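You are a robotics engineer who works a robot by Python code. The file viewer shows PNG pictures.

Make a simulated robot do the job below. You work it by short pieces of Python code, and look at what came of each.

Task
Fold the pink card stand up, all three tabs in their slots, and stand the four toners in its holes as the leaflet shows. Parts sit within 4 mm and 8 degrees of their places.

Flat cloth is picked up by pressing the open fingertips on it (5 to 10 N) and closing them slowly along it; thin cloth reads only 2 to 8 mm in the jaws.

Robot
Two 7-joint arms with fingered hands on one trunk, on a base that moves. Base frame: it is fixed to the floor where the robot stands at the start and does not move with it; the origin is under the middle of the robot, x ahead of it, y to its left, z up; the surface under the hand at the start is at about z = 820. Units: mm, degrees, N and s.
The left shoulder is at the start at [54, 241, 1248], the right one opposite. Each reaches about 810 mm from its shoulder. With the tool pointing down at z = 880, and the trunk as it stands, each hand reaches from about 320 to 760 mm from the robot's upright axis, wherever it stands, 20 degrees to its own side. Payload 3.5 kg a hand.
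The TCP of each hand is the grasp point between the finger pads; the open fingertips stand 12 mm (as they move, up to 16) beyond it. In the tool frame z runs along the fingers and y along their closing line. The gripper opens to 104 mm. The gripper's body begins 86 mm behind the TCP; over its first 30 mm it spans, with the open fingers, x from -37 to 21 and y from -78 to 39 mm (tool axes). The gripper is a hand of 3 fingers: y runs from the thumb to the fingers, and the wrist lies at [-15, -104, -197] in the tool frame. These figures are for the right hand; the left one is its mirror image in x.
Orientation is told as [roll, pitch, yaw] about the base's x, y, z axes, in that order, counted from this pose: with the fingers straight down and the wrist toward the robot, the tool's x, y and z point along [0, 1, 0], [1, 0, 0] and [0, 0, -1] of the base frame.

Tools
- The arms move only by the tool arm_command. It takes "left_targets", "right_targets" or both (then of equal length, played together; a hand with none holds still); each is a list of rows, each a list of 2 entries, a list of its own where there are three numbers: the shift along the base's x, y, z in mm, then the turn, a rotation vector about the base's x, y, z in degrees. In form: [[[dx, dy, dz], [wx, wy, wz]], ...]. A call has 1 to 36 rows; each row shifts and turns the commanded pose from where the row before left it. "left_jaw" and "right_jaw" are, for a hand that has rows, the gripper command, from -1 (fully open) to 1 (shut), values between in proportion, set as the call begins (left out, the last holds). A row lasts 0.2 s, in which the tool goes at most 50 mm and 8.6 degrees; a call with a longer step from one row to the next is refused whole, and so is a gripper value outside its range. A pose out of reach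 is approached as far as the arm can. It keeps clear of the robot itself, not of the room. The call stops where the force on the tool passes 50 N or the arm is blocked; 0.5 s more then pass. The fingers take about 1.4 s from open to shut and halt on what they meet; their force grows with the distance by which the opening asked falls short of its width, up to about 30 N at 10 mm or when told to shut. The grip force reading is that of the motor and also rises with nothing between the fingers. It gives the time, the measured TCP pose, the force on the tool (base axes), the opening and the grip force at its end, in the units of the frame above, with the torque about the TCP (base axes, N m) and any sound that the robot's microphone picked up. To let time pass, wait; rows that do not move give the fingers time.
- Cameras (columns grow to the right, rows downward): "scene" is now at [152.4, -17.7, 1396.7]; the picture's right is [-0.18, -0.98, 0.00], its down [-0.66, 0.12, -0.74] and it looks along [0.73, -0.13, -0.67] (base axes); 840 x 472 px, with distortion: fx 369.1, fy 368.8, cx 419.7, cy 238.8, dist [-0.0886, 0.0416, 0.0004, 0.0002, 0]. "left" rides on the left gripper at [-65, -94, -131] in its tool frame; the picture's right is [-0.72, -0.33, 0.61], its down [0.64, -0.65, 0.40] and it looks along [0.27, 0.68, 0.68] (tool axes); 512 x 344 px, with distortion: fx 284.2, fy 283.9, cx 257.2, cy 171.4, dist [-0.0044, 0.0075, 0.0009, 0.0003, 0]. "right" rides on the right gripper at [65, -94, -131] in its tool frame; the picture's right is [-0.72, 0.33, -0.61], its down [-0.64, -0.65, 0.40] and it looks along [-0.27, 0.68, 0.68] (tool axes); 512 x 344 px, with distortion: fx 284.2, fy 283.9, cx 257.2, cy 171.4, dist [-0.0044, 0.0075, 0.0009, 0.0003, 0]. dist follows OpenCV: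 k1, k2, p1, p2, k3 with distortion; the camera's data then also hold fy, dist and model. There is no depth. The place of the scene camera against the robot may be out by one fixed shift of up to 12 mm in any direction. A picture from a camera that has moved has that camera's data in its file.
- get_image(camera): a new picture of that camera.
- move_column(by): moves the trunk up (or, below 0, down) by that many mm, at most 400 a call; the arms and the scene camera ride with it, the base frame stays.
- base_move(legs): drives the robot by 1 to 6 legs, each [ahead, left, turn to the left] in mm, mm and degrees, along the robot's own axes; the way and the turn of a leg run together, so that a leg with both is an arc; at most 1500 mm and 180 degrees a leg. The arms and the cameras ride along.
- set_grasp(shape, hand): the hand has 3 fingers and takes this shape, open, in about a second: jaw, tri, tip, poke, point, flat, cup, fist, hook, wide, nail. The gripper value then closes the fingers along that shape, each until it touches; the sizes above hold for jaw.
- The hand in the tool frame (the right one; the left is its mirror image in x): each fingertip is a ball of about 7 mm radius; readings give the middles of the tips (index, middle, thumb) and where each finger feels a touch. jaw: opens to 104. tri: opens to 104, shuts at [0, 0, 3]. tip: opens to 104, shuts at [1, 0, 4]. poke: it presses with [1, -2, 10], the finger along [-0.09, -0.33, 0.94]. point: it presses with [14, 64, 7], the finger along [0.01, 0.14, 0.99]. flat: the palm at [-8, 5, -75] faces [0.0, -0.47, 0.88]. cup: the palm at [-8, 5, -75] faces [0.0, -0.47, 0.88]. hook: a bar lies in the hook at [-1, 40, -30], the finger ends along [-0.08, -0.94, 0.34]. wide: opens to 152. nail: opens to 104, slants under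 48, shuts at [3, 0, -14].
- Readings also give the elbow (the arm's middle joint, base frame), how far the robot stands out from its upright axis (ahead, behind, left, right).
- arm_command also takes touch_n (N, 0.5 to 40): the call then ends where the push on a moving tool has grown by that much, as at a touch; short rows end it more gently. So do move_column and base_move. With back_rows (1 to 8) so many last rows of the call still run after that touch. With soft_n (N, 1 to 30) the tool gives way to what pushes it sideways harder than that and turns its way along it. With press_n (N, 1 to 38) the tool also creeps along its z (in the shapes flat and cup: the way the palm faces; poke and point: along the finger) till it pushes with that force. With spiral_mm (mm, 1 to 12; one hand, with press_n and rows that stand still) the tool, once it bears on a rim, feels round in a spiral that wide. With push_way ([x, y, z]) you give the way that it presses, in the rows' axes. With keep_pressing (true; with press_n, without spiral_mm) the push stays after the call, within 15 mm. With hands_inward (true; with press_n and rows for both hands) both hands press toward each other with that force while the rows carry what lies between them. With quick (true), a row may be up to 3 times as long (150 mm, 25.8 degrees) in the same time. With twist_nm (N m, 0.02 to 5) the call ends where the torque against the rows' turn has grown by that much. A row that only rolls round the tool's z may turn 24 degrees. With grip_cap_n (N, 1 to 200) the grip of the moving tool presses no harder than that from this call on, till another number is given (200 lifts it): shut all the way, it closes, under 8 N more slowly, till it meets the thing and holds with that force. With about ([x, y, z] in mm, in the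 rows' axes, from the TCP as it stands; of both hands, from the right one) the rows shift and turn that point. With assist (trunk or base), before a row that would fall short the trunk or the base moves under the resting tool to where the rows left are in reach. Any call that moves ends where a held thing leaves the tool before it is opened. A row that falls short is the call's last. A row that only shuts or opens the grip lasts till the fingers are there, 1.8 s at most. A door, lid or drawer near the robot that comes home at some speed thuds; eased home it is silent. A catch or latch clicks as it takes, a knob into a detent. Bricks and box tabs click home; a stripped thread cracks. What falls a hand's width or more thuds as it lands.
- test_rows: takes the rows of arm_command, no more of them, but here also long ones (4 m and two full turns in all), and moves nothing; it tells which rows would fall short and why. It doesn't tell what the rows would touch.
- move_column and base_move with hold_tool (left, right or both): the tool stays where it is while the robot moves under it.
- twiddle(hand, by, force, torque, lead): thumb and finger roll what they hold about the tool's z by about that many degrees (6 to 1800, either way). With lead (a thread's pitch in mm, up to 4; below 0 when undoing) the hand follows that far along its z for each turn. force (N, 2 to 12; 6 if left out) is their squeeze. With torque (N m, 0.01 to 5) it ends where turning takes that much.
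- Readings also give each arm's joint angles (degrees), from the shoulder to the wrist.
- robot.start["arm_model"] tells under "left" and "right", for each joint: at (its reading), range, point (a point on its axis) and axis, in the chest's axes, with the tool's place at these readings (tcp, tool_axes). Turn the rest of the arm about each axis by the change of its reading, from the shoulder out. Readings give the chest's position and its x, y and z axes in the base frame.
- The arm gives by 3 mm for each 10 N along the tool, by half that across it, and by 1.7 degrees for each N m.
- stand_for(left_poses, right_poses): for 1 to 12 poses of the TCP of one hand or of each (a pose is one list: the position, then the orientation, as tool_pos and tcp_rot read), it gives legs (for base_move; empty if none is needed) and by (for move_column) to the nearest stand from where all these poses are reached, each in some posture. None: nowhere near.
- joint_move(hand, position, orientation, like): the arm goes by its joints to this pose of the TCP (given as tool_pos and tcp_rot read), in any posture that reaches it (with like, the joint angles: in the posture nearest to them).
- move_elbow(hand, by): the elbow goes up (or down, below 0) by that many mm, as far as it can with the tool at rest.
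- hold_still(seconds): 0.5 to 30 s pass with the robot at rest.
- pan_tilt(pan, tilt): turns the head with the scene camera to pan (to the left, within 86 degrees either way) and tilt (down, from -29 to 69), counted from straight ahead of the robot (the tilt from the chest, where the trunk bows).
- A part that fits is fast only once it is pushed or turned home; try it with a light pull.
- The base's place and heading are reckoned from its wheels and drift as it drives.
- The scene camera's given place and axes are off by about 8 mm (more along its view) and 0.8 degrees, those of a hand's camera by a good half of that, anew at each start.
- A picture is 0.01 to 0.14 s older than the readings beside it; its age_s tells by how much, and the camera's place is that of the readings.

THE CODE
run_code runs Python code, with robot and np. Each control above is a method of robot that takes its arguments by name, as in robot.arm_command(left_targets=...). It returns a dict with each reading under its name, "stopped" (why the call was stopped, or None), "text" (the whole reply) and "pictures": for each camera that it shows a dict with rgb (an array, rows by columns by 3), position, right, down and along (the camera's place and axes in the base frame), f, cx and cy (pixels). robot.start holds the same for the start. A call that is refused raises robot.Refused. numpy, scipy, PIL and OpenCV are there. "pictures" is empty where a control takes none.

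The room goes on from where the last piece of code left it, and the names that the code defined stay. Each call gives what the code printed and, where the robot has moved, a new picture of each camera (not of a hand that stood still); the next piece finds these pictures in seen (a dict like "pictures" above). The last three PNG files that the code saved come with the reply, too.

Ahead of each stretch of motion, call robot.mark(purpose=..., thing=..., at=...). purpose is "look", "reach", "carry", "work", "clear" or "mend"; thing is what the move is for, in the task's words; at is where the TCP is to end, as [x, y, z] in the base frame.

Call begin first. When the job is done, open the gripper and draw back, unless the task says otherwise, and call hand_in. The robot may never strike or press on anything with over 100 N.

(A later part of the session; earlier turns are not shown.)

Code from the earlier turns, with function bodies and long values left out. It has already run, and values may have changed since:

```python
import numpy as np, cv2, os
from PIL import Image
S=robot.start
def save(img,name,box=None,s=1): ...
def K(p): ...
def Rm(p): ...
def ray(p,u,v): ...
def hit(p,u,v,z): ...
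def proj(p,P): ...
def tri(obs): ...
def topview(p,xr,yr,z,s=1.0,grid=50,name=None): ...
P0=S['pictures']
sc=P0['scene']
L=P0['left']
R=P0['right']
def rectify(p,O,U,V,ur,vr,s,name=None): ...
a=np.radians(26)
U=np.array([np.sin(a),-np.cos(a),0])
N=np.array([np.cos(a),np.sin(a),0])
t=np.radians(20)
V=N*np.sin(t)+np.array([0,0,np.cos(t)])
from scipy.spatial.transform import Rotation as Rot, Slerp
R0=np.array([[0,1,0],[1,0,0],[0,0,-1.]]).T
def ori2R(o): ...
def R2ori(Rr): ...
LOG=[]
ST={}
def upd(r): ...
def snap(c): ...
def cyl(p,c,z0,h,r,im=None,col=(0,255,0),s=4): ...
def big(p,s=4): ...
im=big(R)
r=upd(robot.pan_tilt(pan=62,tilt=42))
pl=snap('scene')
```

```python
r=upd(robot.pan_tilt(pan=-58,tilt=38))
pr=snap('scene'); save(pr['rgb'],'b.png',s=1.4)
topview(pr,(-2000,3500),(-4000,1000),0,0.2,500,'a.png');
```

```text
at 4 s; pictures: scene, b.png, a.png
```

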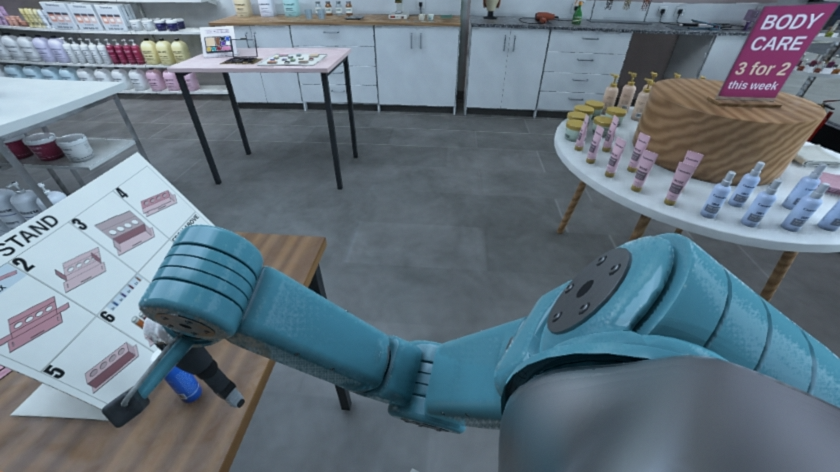

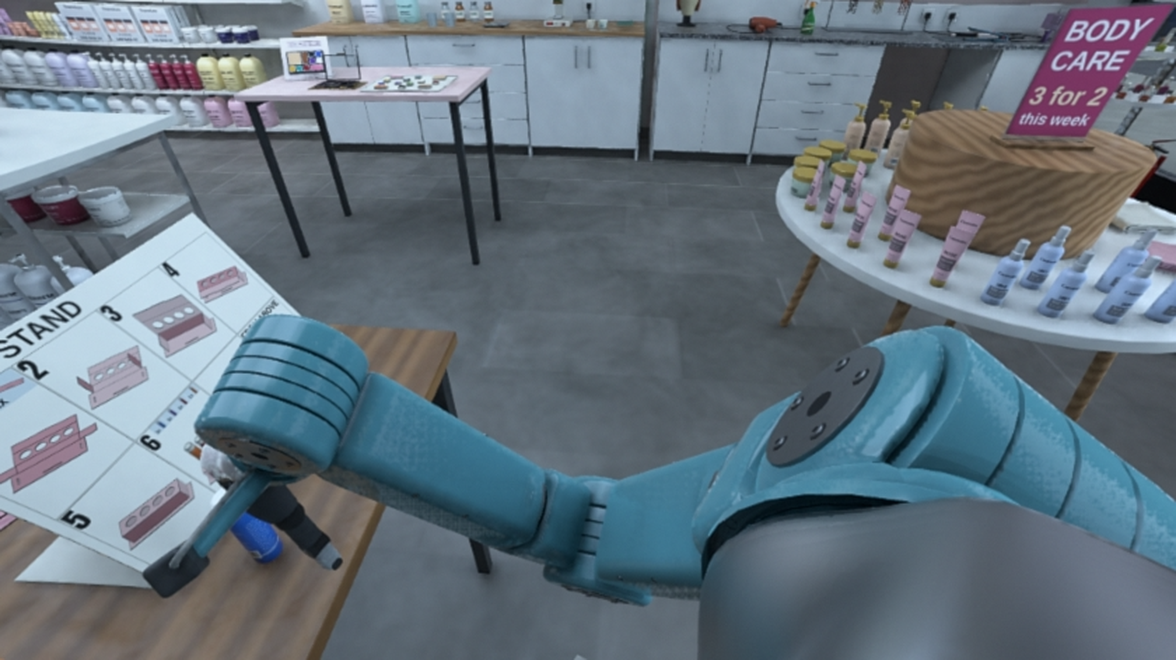

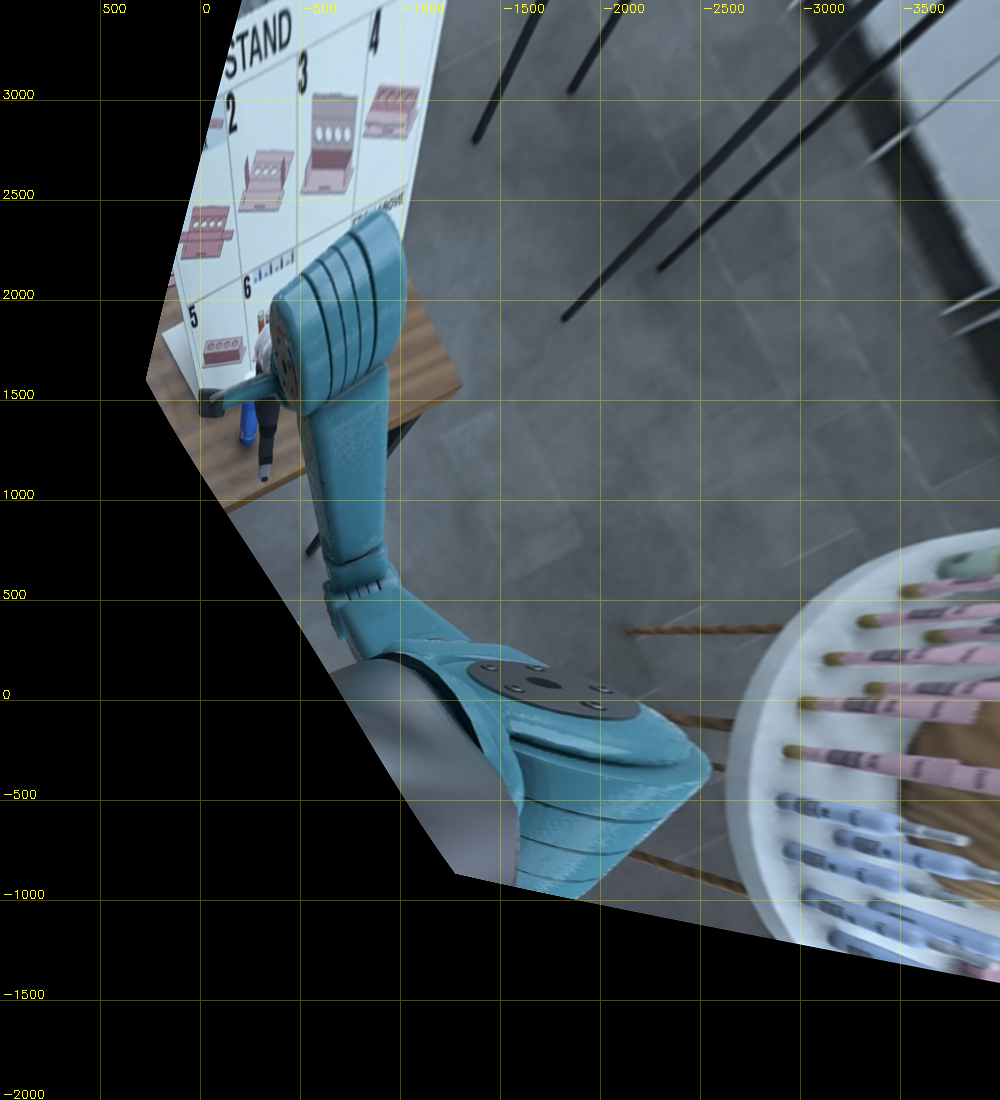

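```python
def pose(h): return np.array(ST[h+'_tool_pos'],float), ori2R(ST[h+'_tcp_rot'])
def show(r=None,hands=('left','right')):
    print('t',ST['time_s'],'stopped:',ST.get('stopped'))
    for h in hands:
        print(h,'pos',ST[h+'_tool_pos'],'rot',ST[h+'_tcp_rot'],'F',ST[h+'_force'],'T',ST[h+'_ft_torque'],'gap',ST[h+'_finger_gap'],'grip',ST[h+'_grasp_force'],'tips',ST[h+'_fingertips'])
    if r is not None:
        known=('time_s','left_','right_','trunk travel','robot x','stands out','chest ','head pan')
        for ln in r['text'].split('\n'):
            if not ln.startswith(known) or 'touch' in ln or 'feel' in ln: print('  |',ln)
def asR(o): 
    o=np.array(o,float); return o if o.shape==(3,3) else ori2R(o)
def path_samples(p0,Ra,wps,n=None,v=40,w=7.0,ease=True,smooth=0):
    # polyline through waypoints [(pos,ori)], returns n poses
    Ps=[np.array(p0,float)]+[np.array(a,float) for a,b in wps]; Rs=[Ra]
    for a,b in wps: Rs.append(Rs[-1] if b is None else asR(b))
    c=[0]
    for i in range(1,len(Ps)):
        c.append(c[-1]+max(np.linalg.norm(Ps[i]-Ps[i-1])/v,np.degrees(Rot.from_matrix(Rs[i]@Rs[i-1].T).magnitude())/w,1e-6))
    c=np.array(c)
    if n is None: n=max(1,int(np.ceil(c[-1]+(1 if ease and c[-1]>1.5 else 0))))
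    wts=np.ones(n)
    if ease and n>=3: wts[0]=0.55; wts[-1]=0.45
    s=np.cumsum(wts)/wts.sum()*c[-1]; s[-1]=c[-1]; s=np.clip(s,0,c[-1])
    sl=Slerp(c,Rot.from_matrix(np.array(Rs)))
    P=np.stack([np.interp(s,c,np.array(Ps)[:,k]) for k in range(3)],1)
    for _ in range(smooth):
        Q=np.vstack([Ps[0],P]); P[:-1]=0.25*Q[:-2]+0.5*Q[1:-1]+0.25*Q[2:]
    return [(P[i],sl(s[i]).as_matrix()) for i in range(n)]
def to_rows(p0,Ra,poses):
    rows=[]
    for p,Rr in poses:
        rows.append([list(map(float,p-p0)),list(map(float,np.degrees(Rot.from_matrix(Rr@Ra.T).as_rotvec())))]); p0,Ra=p,Rr
    return rows
def jawv(gap): return float(np.clip(1-gap/52.,-1,1))
def plan(left=None,right=None,v=40,w=7.0,n=None,hold=0,smooth=0,ease=True):
    W={'left':left,'right':right}; W={h:x for h,x in W.items() if x is not None}
    if n is None: n=max(len(path_samples(*pose(h),x,None,v,w,ease)) for h,x in W.items())
    kw={}
    for h,x in W.items():
        kw[h+'_targets']=to_rows(*pose(h),path_samples(*pose(h),x,n,v,w,ease,smooth))+[[[0,0,0],[0,0,0]]]*hold
    return kw
def go(left=None,right=None,v=40,w=7.0,n=None,hold=0,smooth=0,ease=True,lgap=None,rgap=None,quiet=False,**k):
    kw=plan(left,right,v,w,n,hold,smooth,ease)
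    if lgap is not None: kw['left_jaw']=jawv(lgap)
    if rgap is not None: kw['right_jaw']=jawv(rgap)
    r=upd(robot.arm_command(**kw,**k))
    if not quiet: show(r,[h for h in('left','right') if h+'_targets' in kw])
    return r
def test(left=None,right=None,**k):
    r=robot.test_rows(**plan(left,right,**k)); print(r['text']); return r
def tcp_for(pt,ori,off): return np.array(pt,float)-asR(ori)@np.array(off,float)
oL=[0,0,-20]; oR=[0,0,10]
orange=np.array([607,52.]); blue=np.array([586,-146.])
wl=[(tcp_for([*orange,975],oL,[2.5,0,0]),oL)]; wr=[(tcp_for([*blue,975],oR,[-2.5,0,0]),oR)]
test(wl,wr)
robot.mark(purpose='reach',thing='orange and blue toners',at=list(wr[0][0]))
upd(robot.pan_tilt(pan=-5,tilt=45))
r=go(wl,wr,lgap=66,rgap=66)
print(r['pictures'].keys())
```

```text
every row is in reach
left fingertips at the last pose, as now bent (base frame): [[659.0, 25.0, 971.0], [666.0, 41.0, 970.0], [551.0, 71.0, 972.0]]
right fingertips at the last pose, as now bent (base frame): [[642.0, -128.0, 973.0], [646.0, -144.0, 972.0], [528.0, -154.0, 974.0]]
t 7.9 stopped: None
left pos [608.1, 51.3, 974.1] rot [0.1, 0.0, -19.6] F [-0.6, -0.8, 0.5] T [0.0, 0.02, 0.03] gap 66.7 grip 0.0 tips [[-5.7, 39.6, 3.7], [10.9, 41.4, 4.5], [-0.2, -41.0, 3.3]]
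right pos [586.2, -143.6, 974.8] rot [0.0, 0.1, 10.1] F [0.1, 0.6, 0.6] T [0.01, 0.05, 0.02] gap 67.7 grip 0.1 tips [[5.6, 40.1, 3.9], [-11.0, 40.1, 3.5], [0.5, -41.0, 3.7]]
  | left joints allow a turn about the tool's z of: [70.0, -80.0]
  | right joints allow a turn about the tool's z of: [110.0, -90.0]
dict_keys([])
at 8 s; pictures: scene, right, left
```

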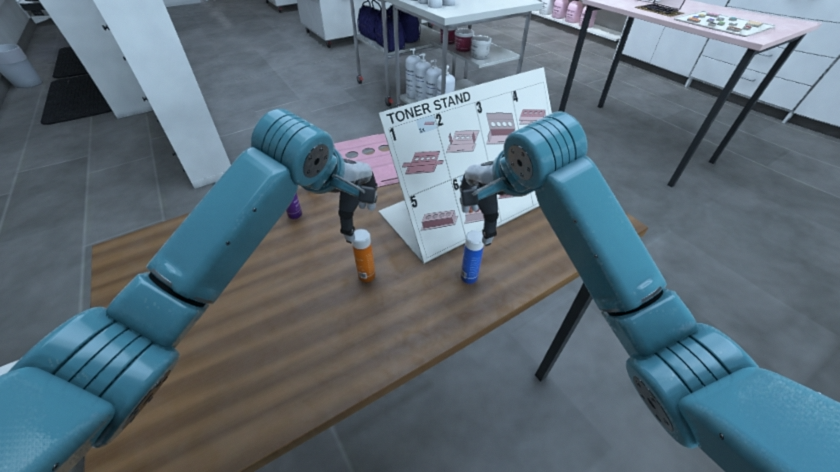

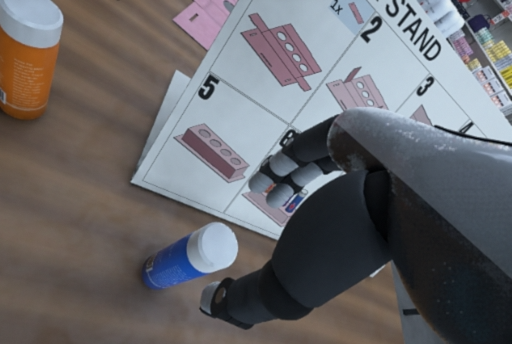

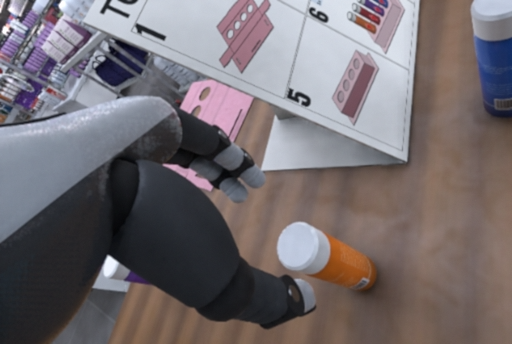

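```python
def logseen():
    for c,p in seen.items(): LOG.append(dict(cam=c,p=p,st=dict(ST)))
    return seen
P1=dict(logseen())
def tipsW(h,st=None):
    st=st or ST
    return np.array(st[h+'_tool_pos'])+np.array(st[h+'_fingertips'])@ori2R(st[h+'_tcp_rot']).T
def dots(p,P,im,s=4,col=(255,0,0),r=None):
    for X in np.atleast_2d(P):
        uv=proj(p,X)[0]; c=tuple(int(round(a)) for a in (uv+0.5)*s-0.5)
        if r: cv2.circle(im,c,int(r*p['f']*s/((X-p['position'])@p['along'])),col,1)
        else: cv2.circle(im,c,2,col,-1)
im=big(P1['right']); cyl(P1['right'],blue,820,111,16,im); cyl(P1['right'],orange,820,111,16,im); dots(P1['right'],tipsW('right'),im,r=7); save(im,'a.png',(0,0,1400,1376))
im=big(P1['left']); cyl(P1['left'],blue,820,111,16,im); cyl(P1['left'],orange,820,111,16,im); dots(P1['left'],tipsW('left'),im,r=7); save(im,'b.png',(648,0,2048,1376))
print(tri([(P1['right'],218,243),(R,249,143)]), tri([(P1['left'],297,246),(L,370,58)]))
print(tri([(P1['right'],131.5,182.5),(R,170,123),(P1['left'],408.5,162),(L,461,43)]))
print(tri([(P1['right'],177,69),(R,180,37),(P1['left'],262,169),(L,340,49)]))
```

```text
(array([ 592.95844837, -147.22557926,  925.85942424]), [array([-0.1, -0.1]), array([0.1, 0. ])]) (array([602.1951829 ,  52.24756938, 939.6866439 ]), [array([1.4, 0.1]), array([-0.9, -0.2])])
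(array([627.64320363, -63.34951136, 825.08163763]), [array([-1.4,  0.6]), array([ 1.3, -0.3]), array([-1.1,  0.2]), array([0.5, 0.4])])
(array([794.65790776,  25.58510899, 824.02650071]), [array([-0.5,  0.6]), array([ 1.5, -1.2]), array([1.1, 0.5]), array([-0.3,  0.6])])
at 8 s; pictures: a.png, b.png
```

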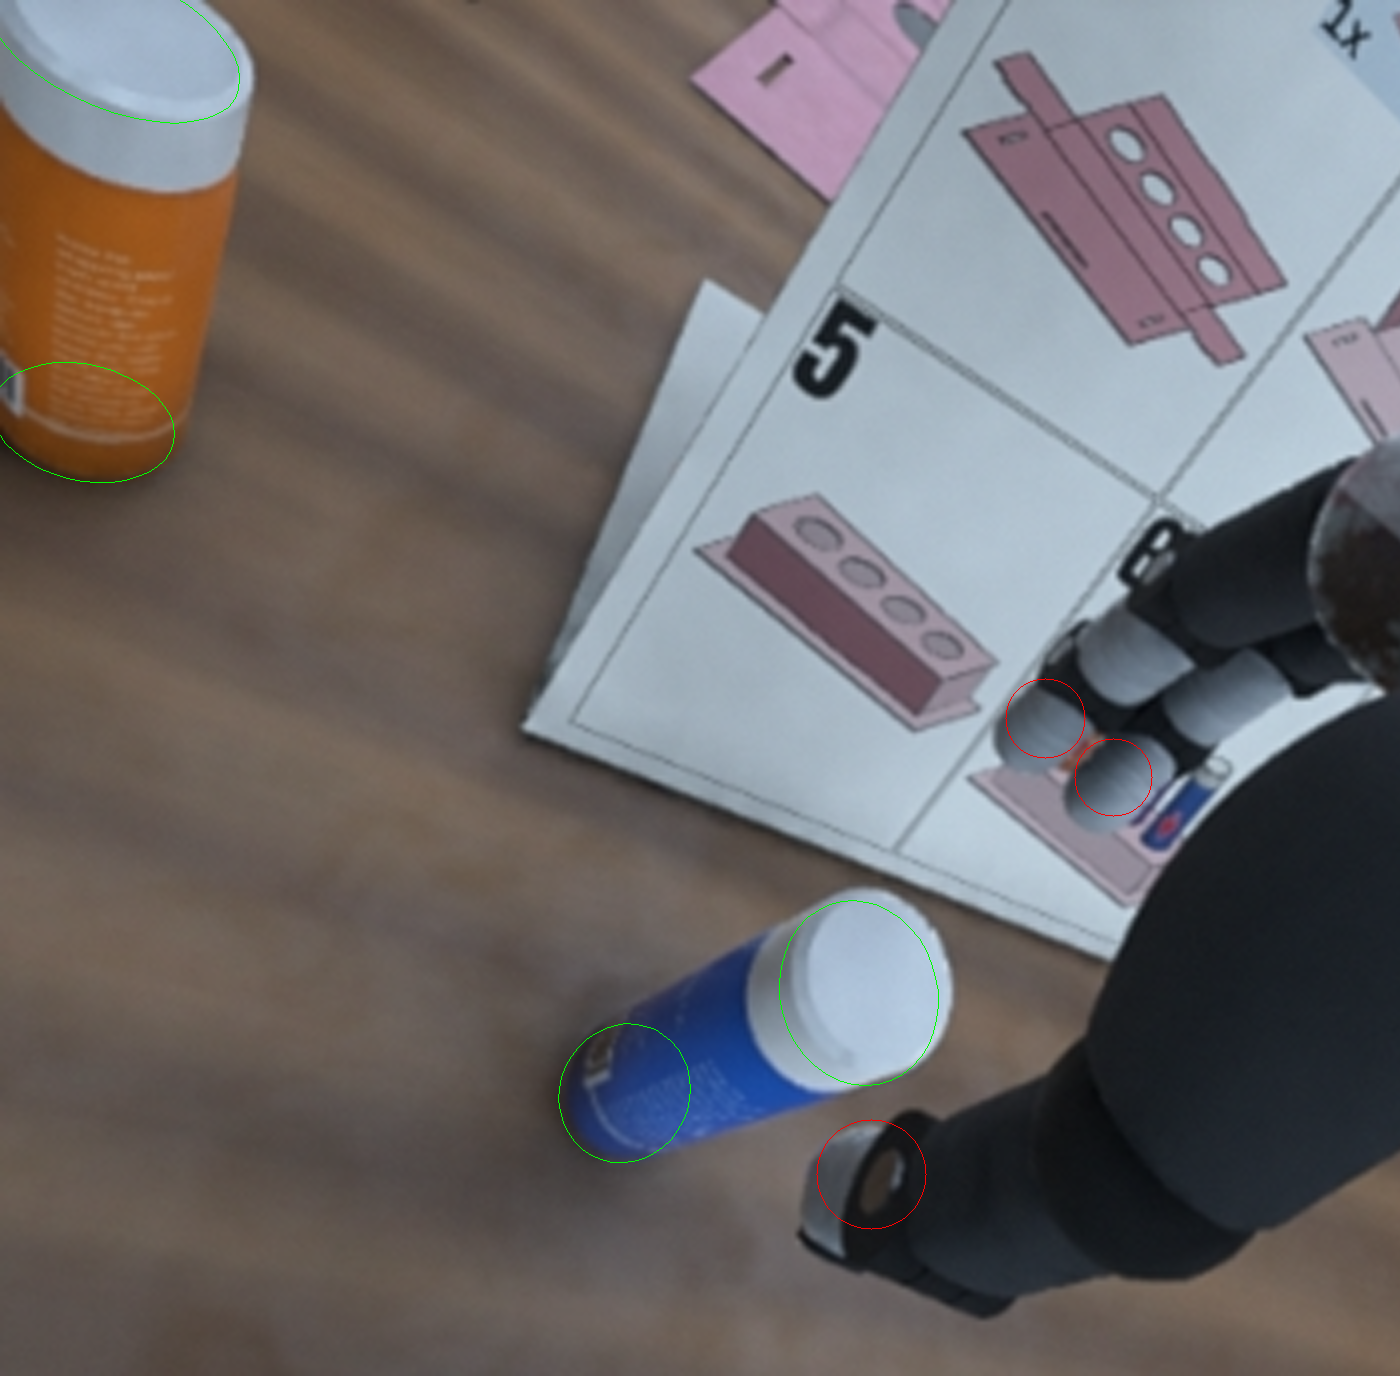

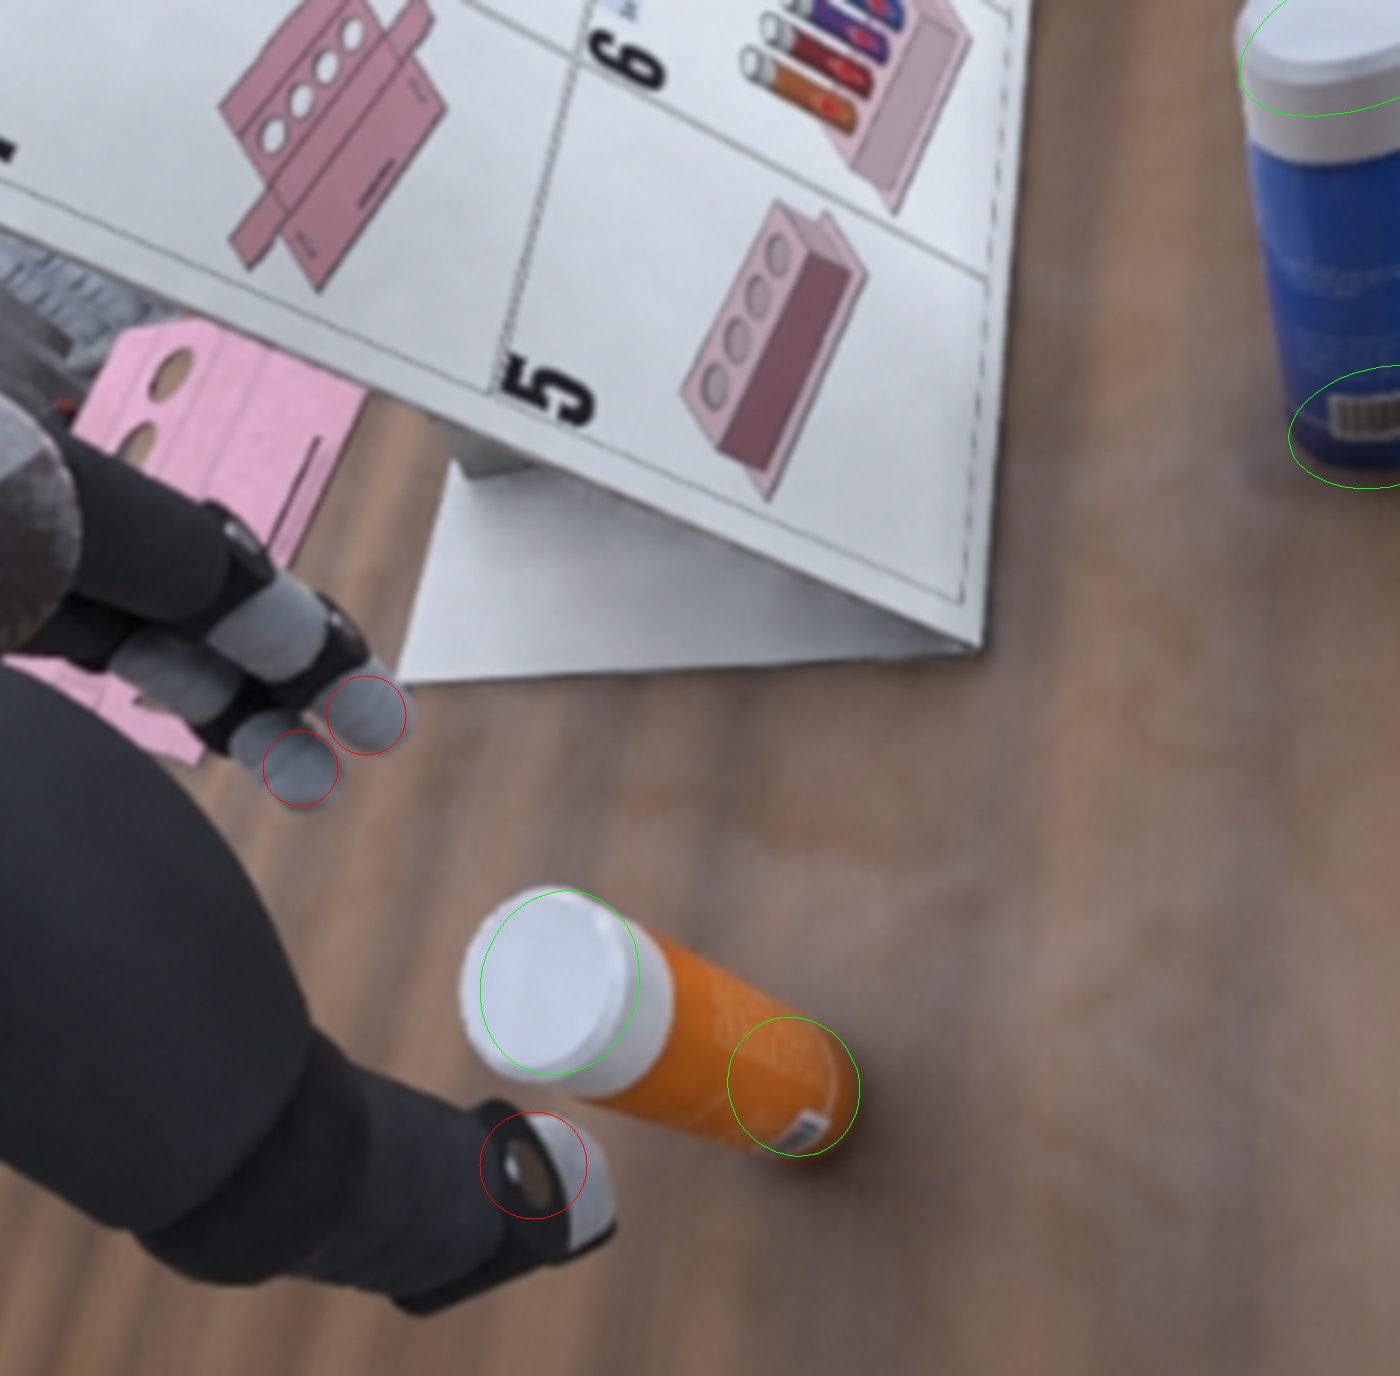

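```python
orange=np.array([607,51.]); blue=np.array([588,-147.])
wl=[(tcp_for([*orange,923],oL,[2.5,0,0]),oL)]; wr=[(tcp_for([*blue,923],oR,[-2.5,0,0]),oR)]
robot.mark(purpose='reach',thing='orange and blue toners',at=list(wr[0][0]))
r=go(wl,wr,v=22)
Z=[[[0,0,0],[0,0,0]]]
r=upd(robot.arm_command(left_targets=Z,right_targets=Z,left_jaw=1,right_jaw=1,grip_cap_n=12)); show(r); print(r['text'])
```

```text
t 9.2 stopped: None
left pos [604.5, 49.1, 924.3] rot [0.2, 0.1, -20.1] F [-0.1, 0.0, 0.5] T [0.0, -0.02, 0.01] gap 66.7 grip 0.0 tips [[-5.7, 39.6, 3.7], [10.9, 41.4, 4.5], [-0.2, -41.0, 3.3]]
right pos [587.8, -144.8, 923.8] rot [0.0, 0.1, 10.1] F [-0.1, 0.3, 0.6] T [-0.03, 0.0, 0.05] gap 67.7 grip 0.1 tips [[5.6, 40.1, 3.9], [-11.0, 40.1, 3.5], [0.5, -41.0, 3.7]]
  | left joints allow a turn about the tool's z of: [60.0, -80.0]
  | right joints allow a turn about the tool's z of: [100.0, -90.0]
t 11.6 stopped: None
left pos [604.6, 49.2, 924.1] rot [0.1, 0.1, -20.1] F [0.2, 0.1, -0.2] T [0.0, -0.02, -0.03] gap 22.8 grip 7.2 tips [[-6.1, 10.3, 3.0], [10.8, 18.8, 3.6], [-0.5, -22.0, 3.0]]
right pos [587.8, -144.7, 923.5] rot [0.1, 0.1, 10.1] F [-0.1, -0.3, 0.0] T [-0.04, 0.0, 0.03] gap 26.5 grip 12.0 tips [[5.7, 18.9, 4.2], [-11.0, 19.0, 4.4], [0.5, -24.1, 2.9]]
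  | left_touch: [[-1.3, 7.4, 3.0], [11.3, 14.1, 3.8], [3.1, -16.2, 3.0]]
  | right_touch: [[3.6, 13.9, 4.3], [-7.5, 13.9, 4.3], [-1.3, -18.9, 2.6]]
  | left joints allow a turn about the tool's z of: [60.0, -80.0]
  | right joints allow a turn about the tool's z of: [100.0, -90.0]
time_s: 11.6
left_tool_pos: [604.6, 49.2, 924.1]
left_tcp_rot: [0.1, 0.1, -20.1]
left_force: [0.2, 0.1, -0.2]
left_mean force: [0.11, -0.19, 0.11]
left_ft_torque: [0.0, -0.02, -0.03]
left_finger_gap: 22.8
left_grasp_force: 7.2
left_shape: jaw
left_fingertips: [[-6.1, 10.3, 3.0], [10.8, 18.8, 3.6], [-0.5, -22.0, 3.0]]
left_touch: [[-1.3, 7.4, 3.0], [11.3, 14.1, 3.8], [3.1, -16.2, 3.0]]
left_joint angles: [53.0, 7.3, -42.2, 74.9, 23.5, -72.4, 19.6]
left_elbow: [292.0, 259.7, 1060.4]
right_tool_pos: [587.8, -144.7, 923.5]
right_tcp_rot: [0.1, 0.1, 10.1]
right_force: [-0.1, -0.3, 0.0]
right_mean force: [-0.1, -0.1, -0.14]
right_ft_torque: [-0.04, 0.0, 0.03]
right_finger_gap: 26.5
right_grasp_force: 12.0
right_shape: jaw
right_fingertips: [[5.7, 18.9, 4.2], [-11.0, 19.0, 4.4], [0.5, -24.1, 2.9]]
right_touch: [[3.6, 13.9, 4.3], [-7.5, 13.9, 4.3], [-1.3, -18.9, 2.6]]
right_joint angles: [41.7, 12.2, -26.7, 88.4, 16.4, -80.2, 16.9]
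right_elbow: [249.9, -293.0, 1024.9]
left joints allow a turn about the tool's z of: [60.0, -80.0]
right joints allow a turn about the tool's z of: [100.0, -90.0]
trunk travel left (down, up): [-344.0, 410.0]
robot x, y, heading: [-0.5, 3.6, 0.0]
stands out: [665.0, 240.0, 333.0, 360.0]
chest position: [34.5, 1.2, 1250.4]
chest axes: [[0.9955, 0.0, -0.0947], [0.0, 1.0, 0.0], [0.0947, 0.0, 0.9955]]
head pan, tilt: [-5.0, 45.0]
at 12 s; pictures: scene, right, left
```

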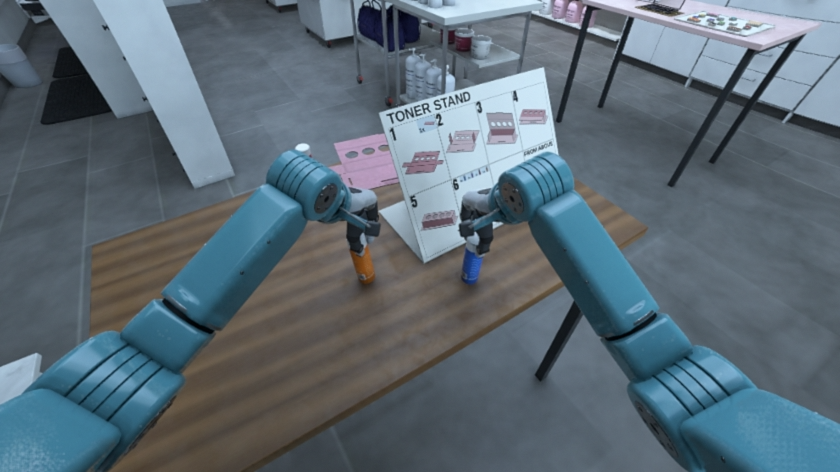

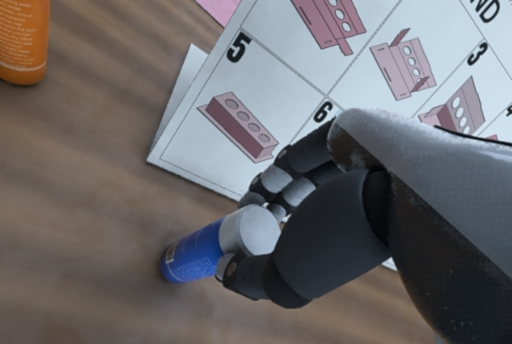

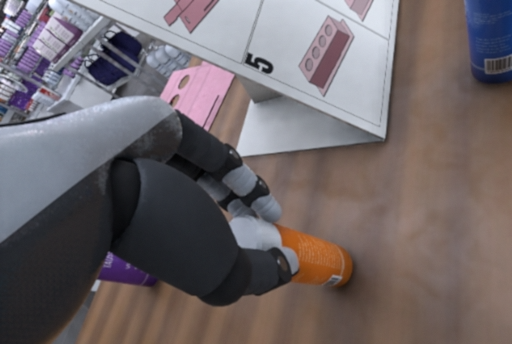

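```python
P2=dict(logseen())
im=big(P2['right']); cyl(P2['right'],blue,822,112,17,im); cyl(P2['right'],orange,822,112,17,im); dots(P2['right'],tipsW('right'),im,r=7); save(im,'a.png',(0,0,1400,1376),0.8)
im=big(P2['left']); cyl(P2['left'],blue,822,112,17,im); cyl(P2['left'],orange,822,112,17,im); dots(P2['left'],tipsW('left'),im,r=7); save(im,'b.png',(648,0,2048,1376),0.8)
save(np.hstack([P1['scene']['rgb'][200:300,330:500],P2['scene']['rgb'][200:300,330:500]]),'c.png',s=4.5)
```

```text
at 12 s; pictures: a.png, b.png, c.png
```

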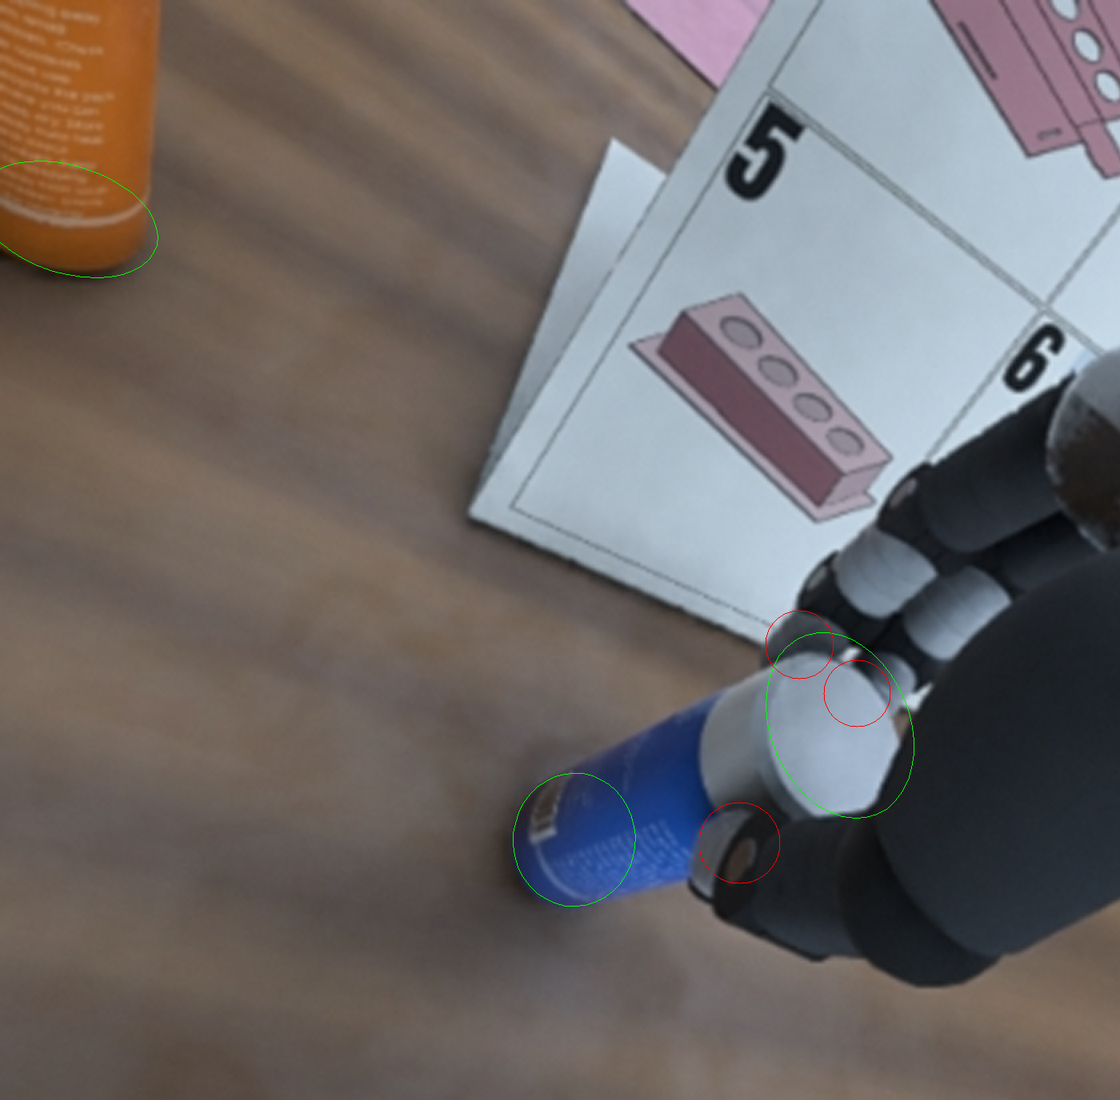

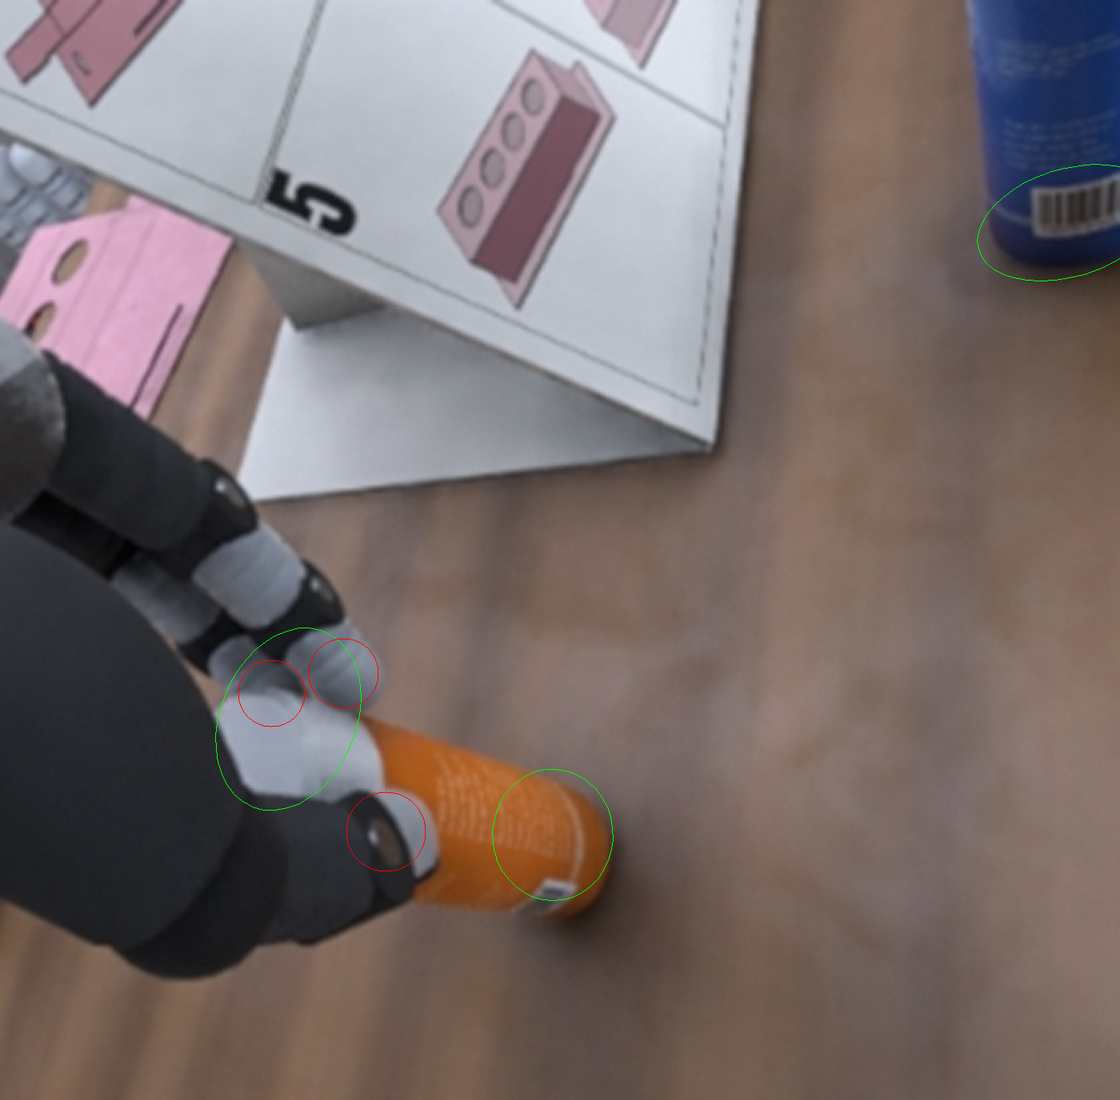

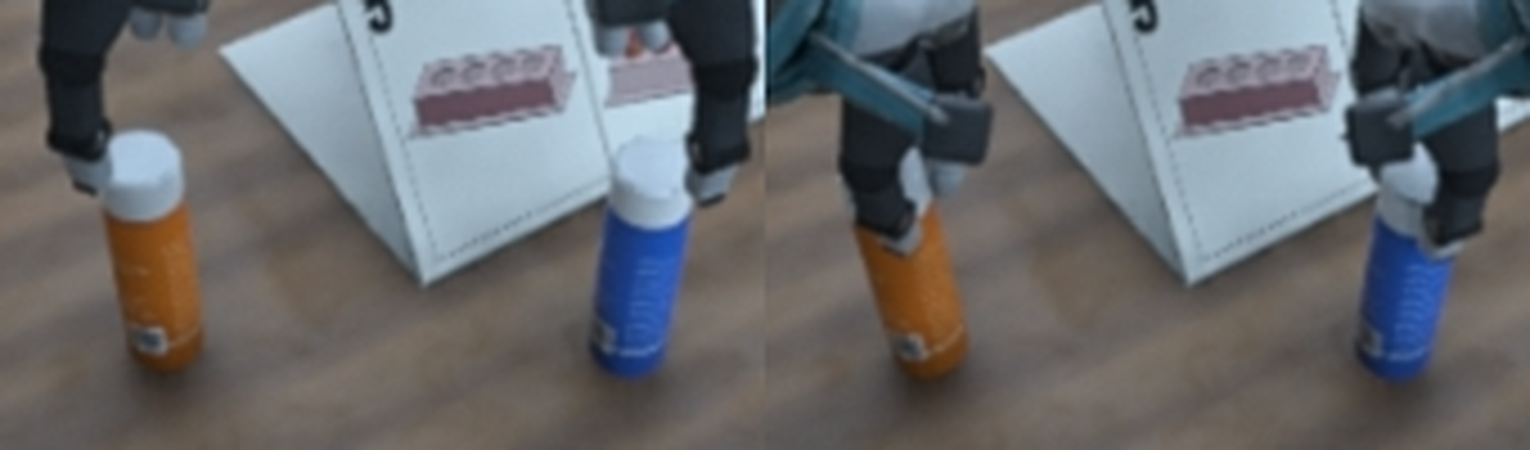

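```python
robot.mark(purpose='mend',thing='orange toner',at=ST['left_tool_pos'])
r=upd(robot.arm_command(left_targets=Z*4,left_jaw=jawv(50))); show(r,['left'])
p=snap('left')
im=big(p); cyl(p,orange,822,112,17,im); dots(p,tipsW('left'),im,r=7); save(im,'b.png',(648,400,2048,1376))
p=snap('right')
im=big(p); cyl(p,orange,822,112,17,im); save(im,'a.png',(0,0,700,600))
```

```text
t 13.5 stopped: None
left pos [604.6, 49.1, 924.4] rot [0.1, 0.1, -20.1] F [-0.5, 1.0, 0.0] T [0.0, -0.01, 0.02] gap 49.2 grip 0.1 tips [[-5.7, 32.0, 4.2], [10.6, 31.7, 4.2], [0.0, -34.2, 3.1]]
  | right_touch: [[3.2, 13.7, 4.1], [-7.9, 13.7, 4.1], [-1.5, -17.4, 3.3]]
  | left joints allow a turn about the tool's z of: [60.0, -80.0]
at 14 s; pictures: scene, left, b.png, a.png
```

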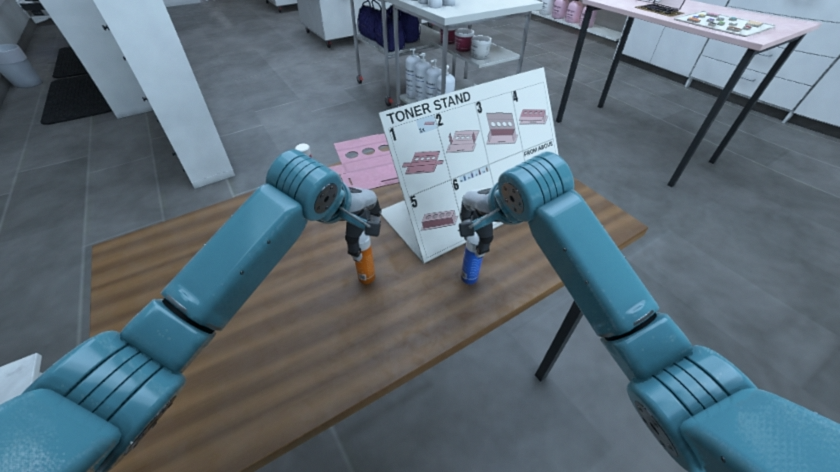

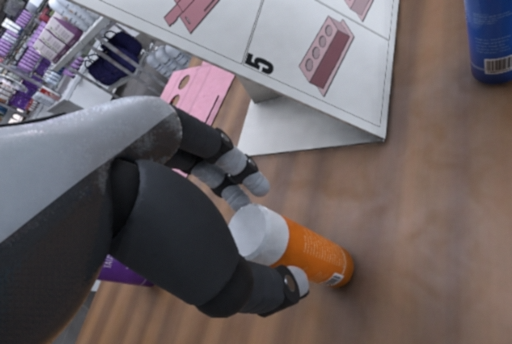

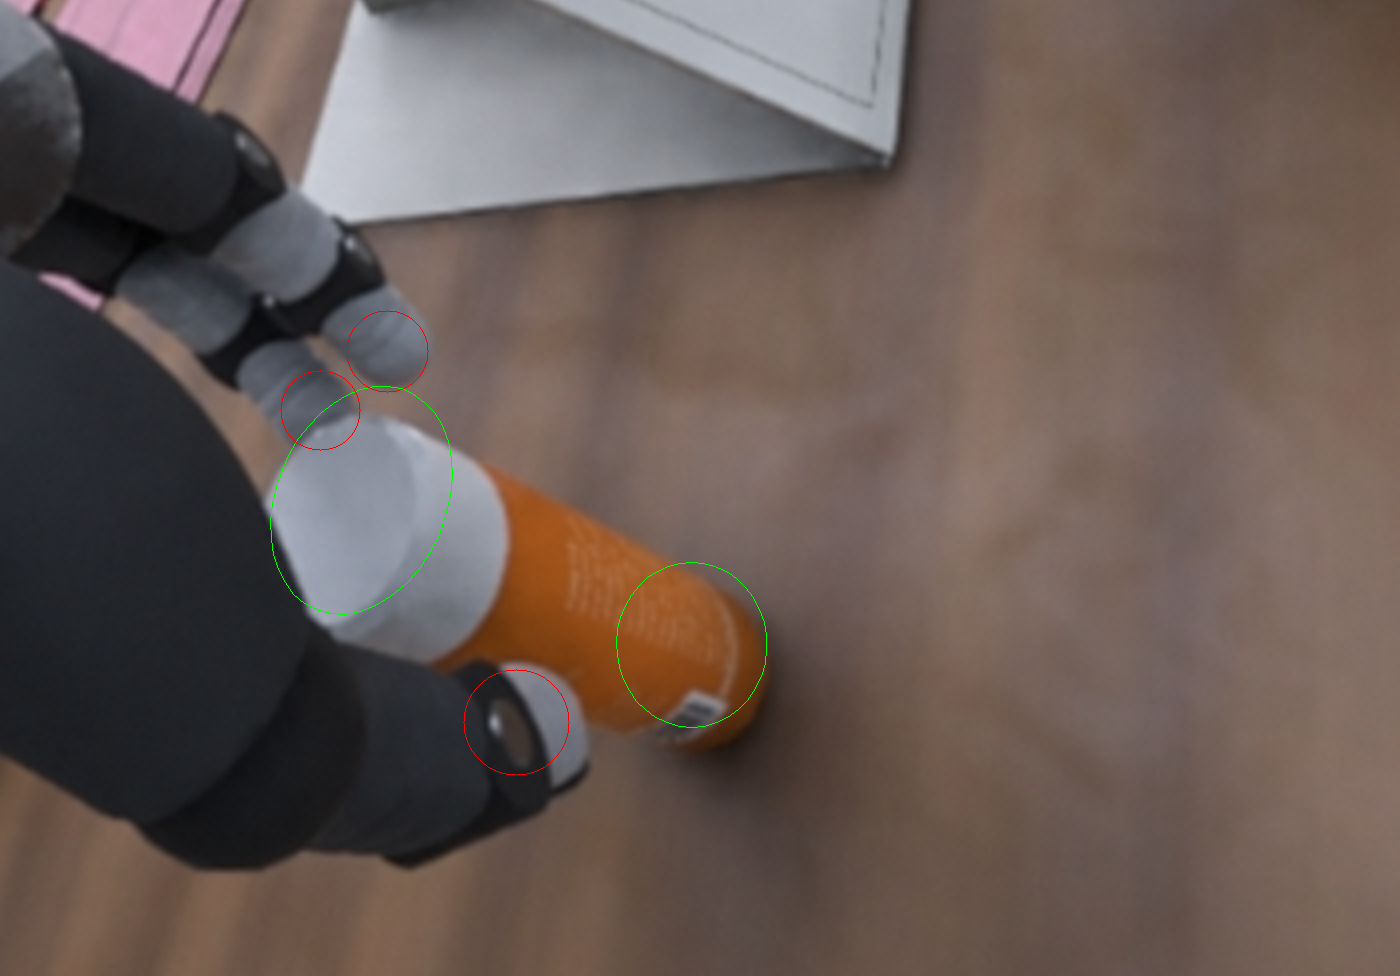

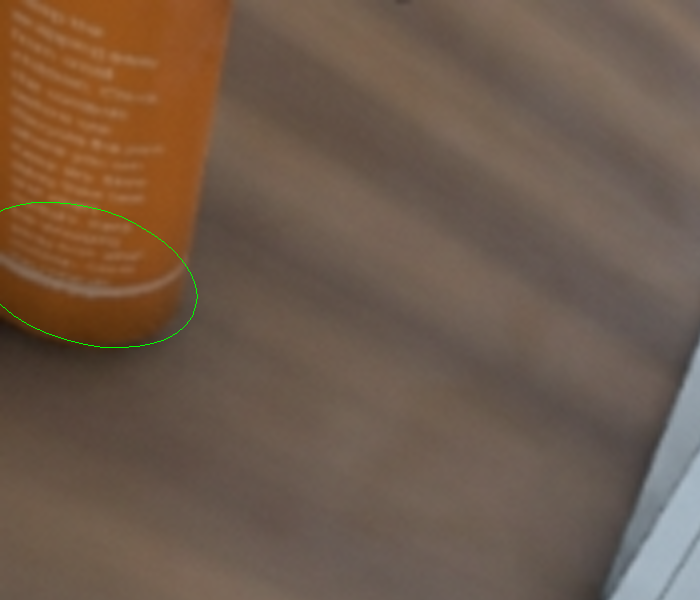

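```python
p0,Ra=pose('left')
tgt=p0+Ra@np.array([4.5,-1.0,1.0])
robot.mark(purpose='mend',thing='orange toner',at=list(tgt))
go([(tgt,None)],n=1,quiet=True)
r=upd(robot.arm_command(left_targets=Z,left_jaw=1,grip_cap_n=12)); show(r,['left'])
```

```text
t 15.6 stopped: None
left pos [605.4, 51.5, 921.5] rot [0.1, 0.1, -20.1] F [1.1, -0.4, -0.9] T [0.02, -0.02, -0.01] gap 26.9 grip 8.6 tips [[-6.4, 20.0, 4.1], [10.8, 20.4, 4.1], [-0.3, -22.0, 3.4]]
  | left_touch: [[-3.9, 14.5, 4.9], [8.5, 17.3, 4.1], [0.1, -15.9, 3.1]]
  | right_touch: [[3.2, 14.0, 4.1], [-7.4, 13.6, 4.6], [-0.9, -17.7, 2.9]]
  | left joints allow a turn about the tool's z of: [60.0, -80.0]
at 16 s; pictures: scene, left
```

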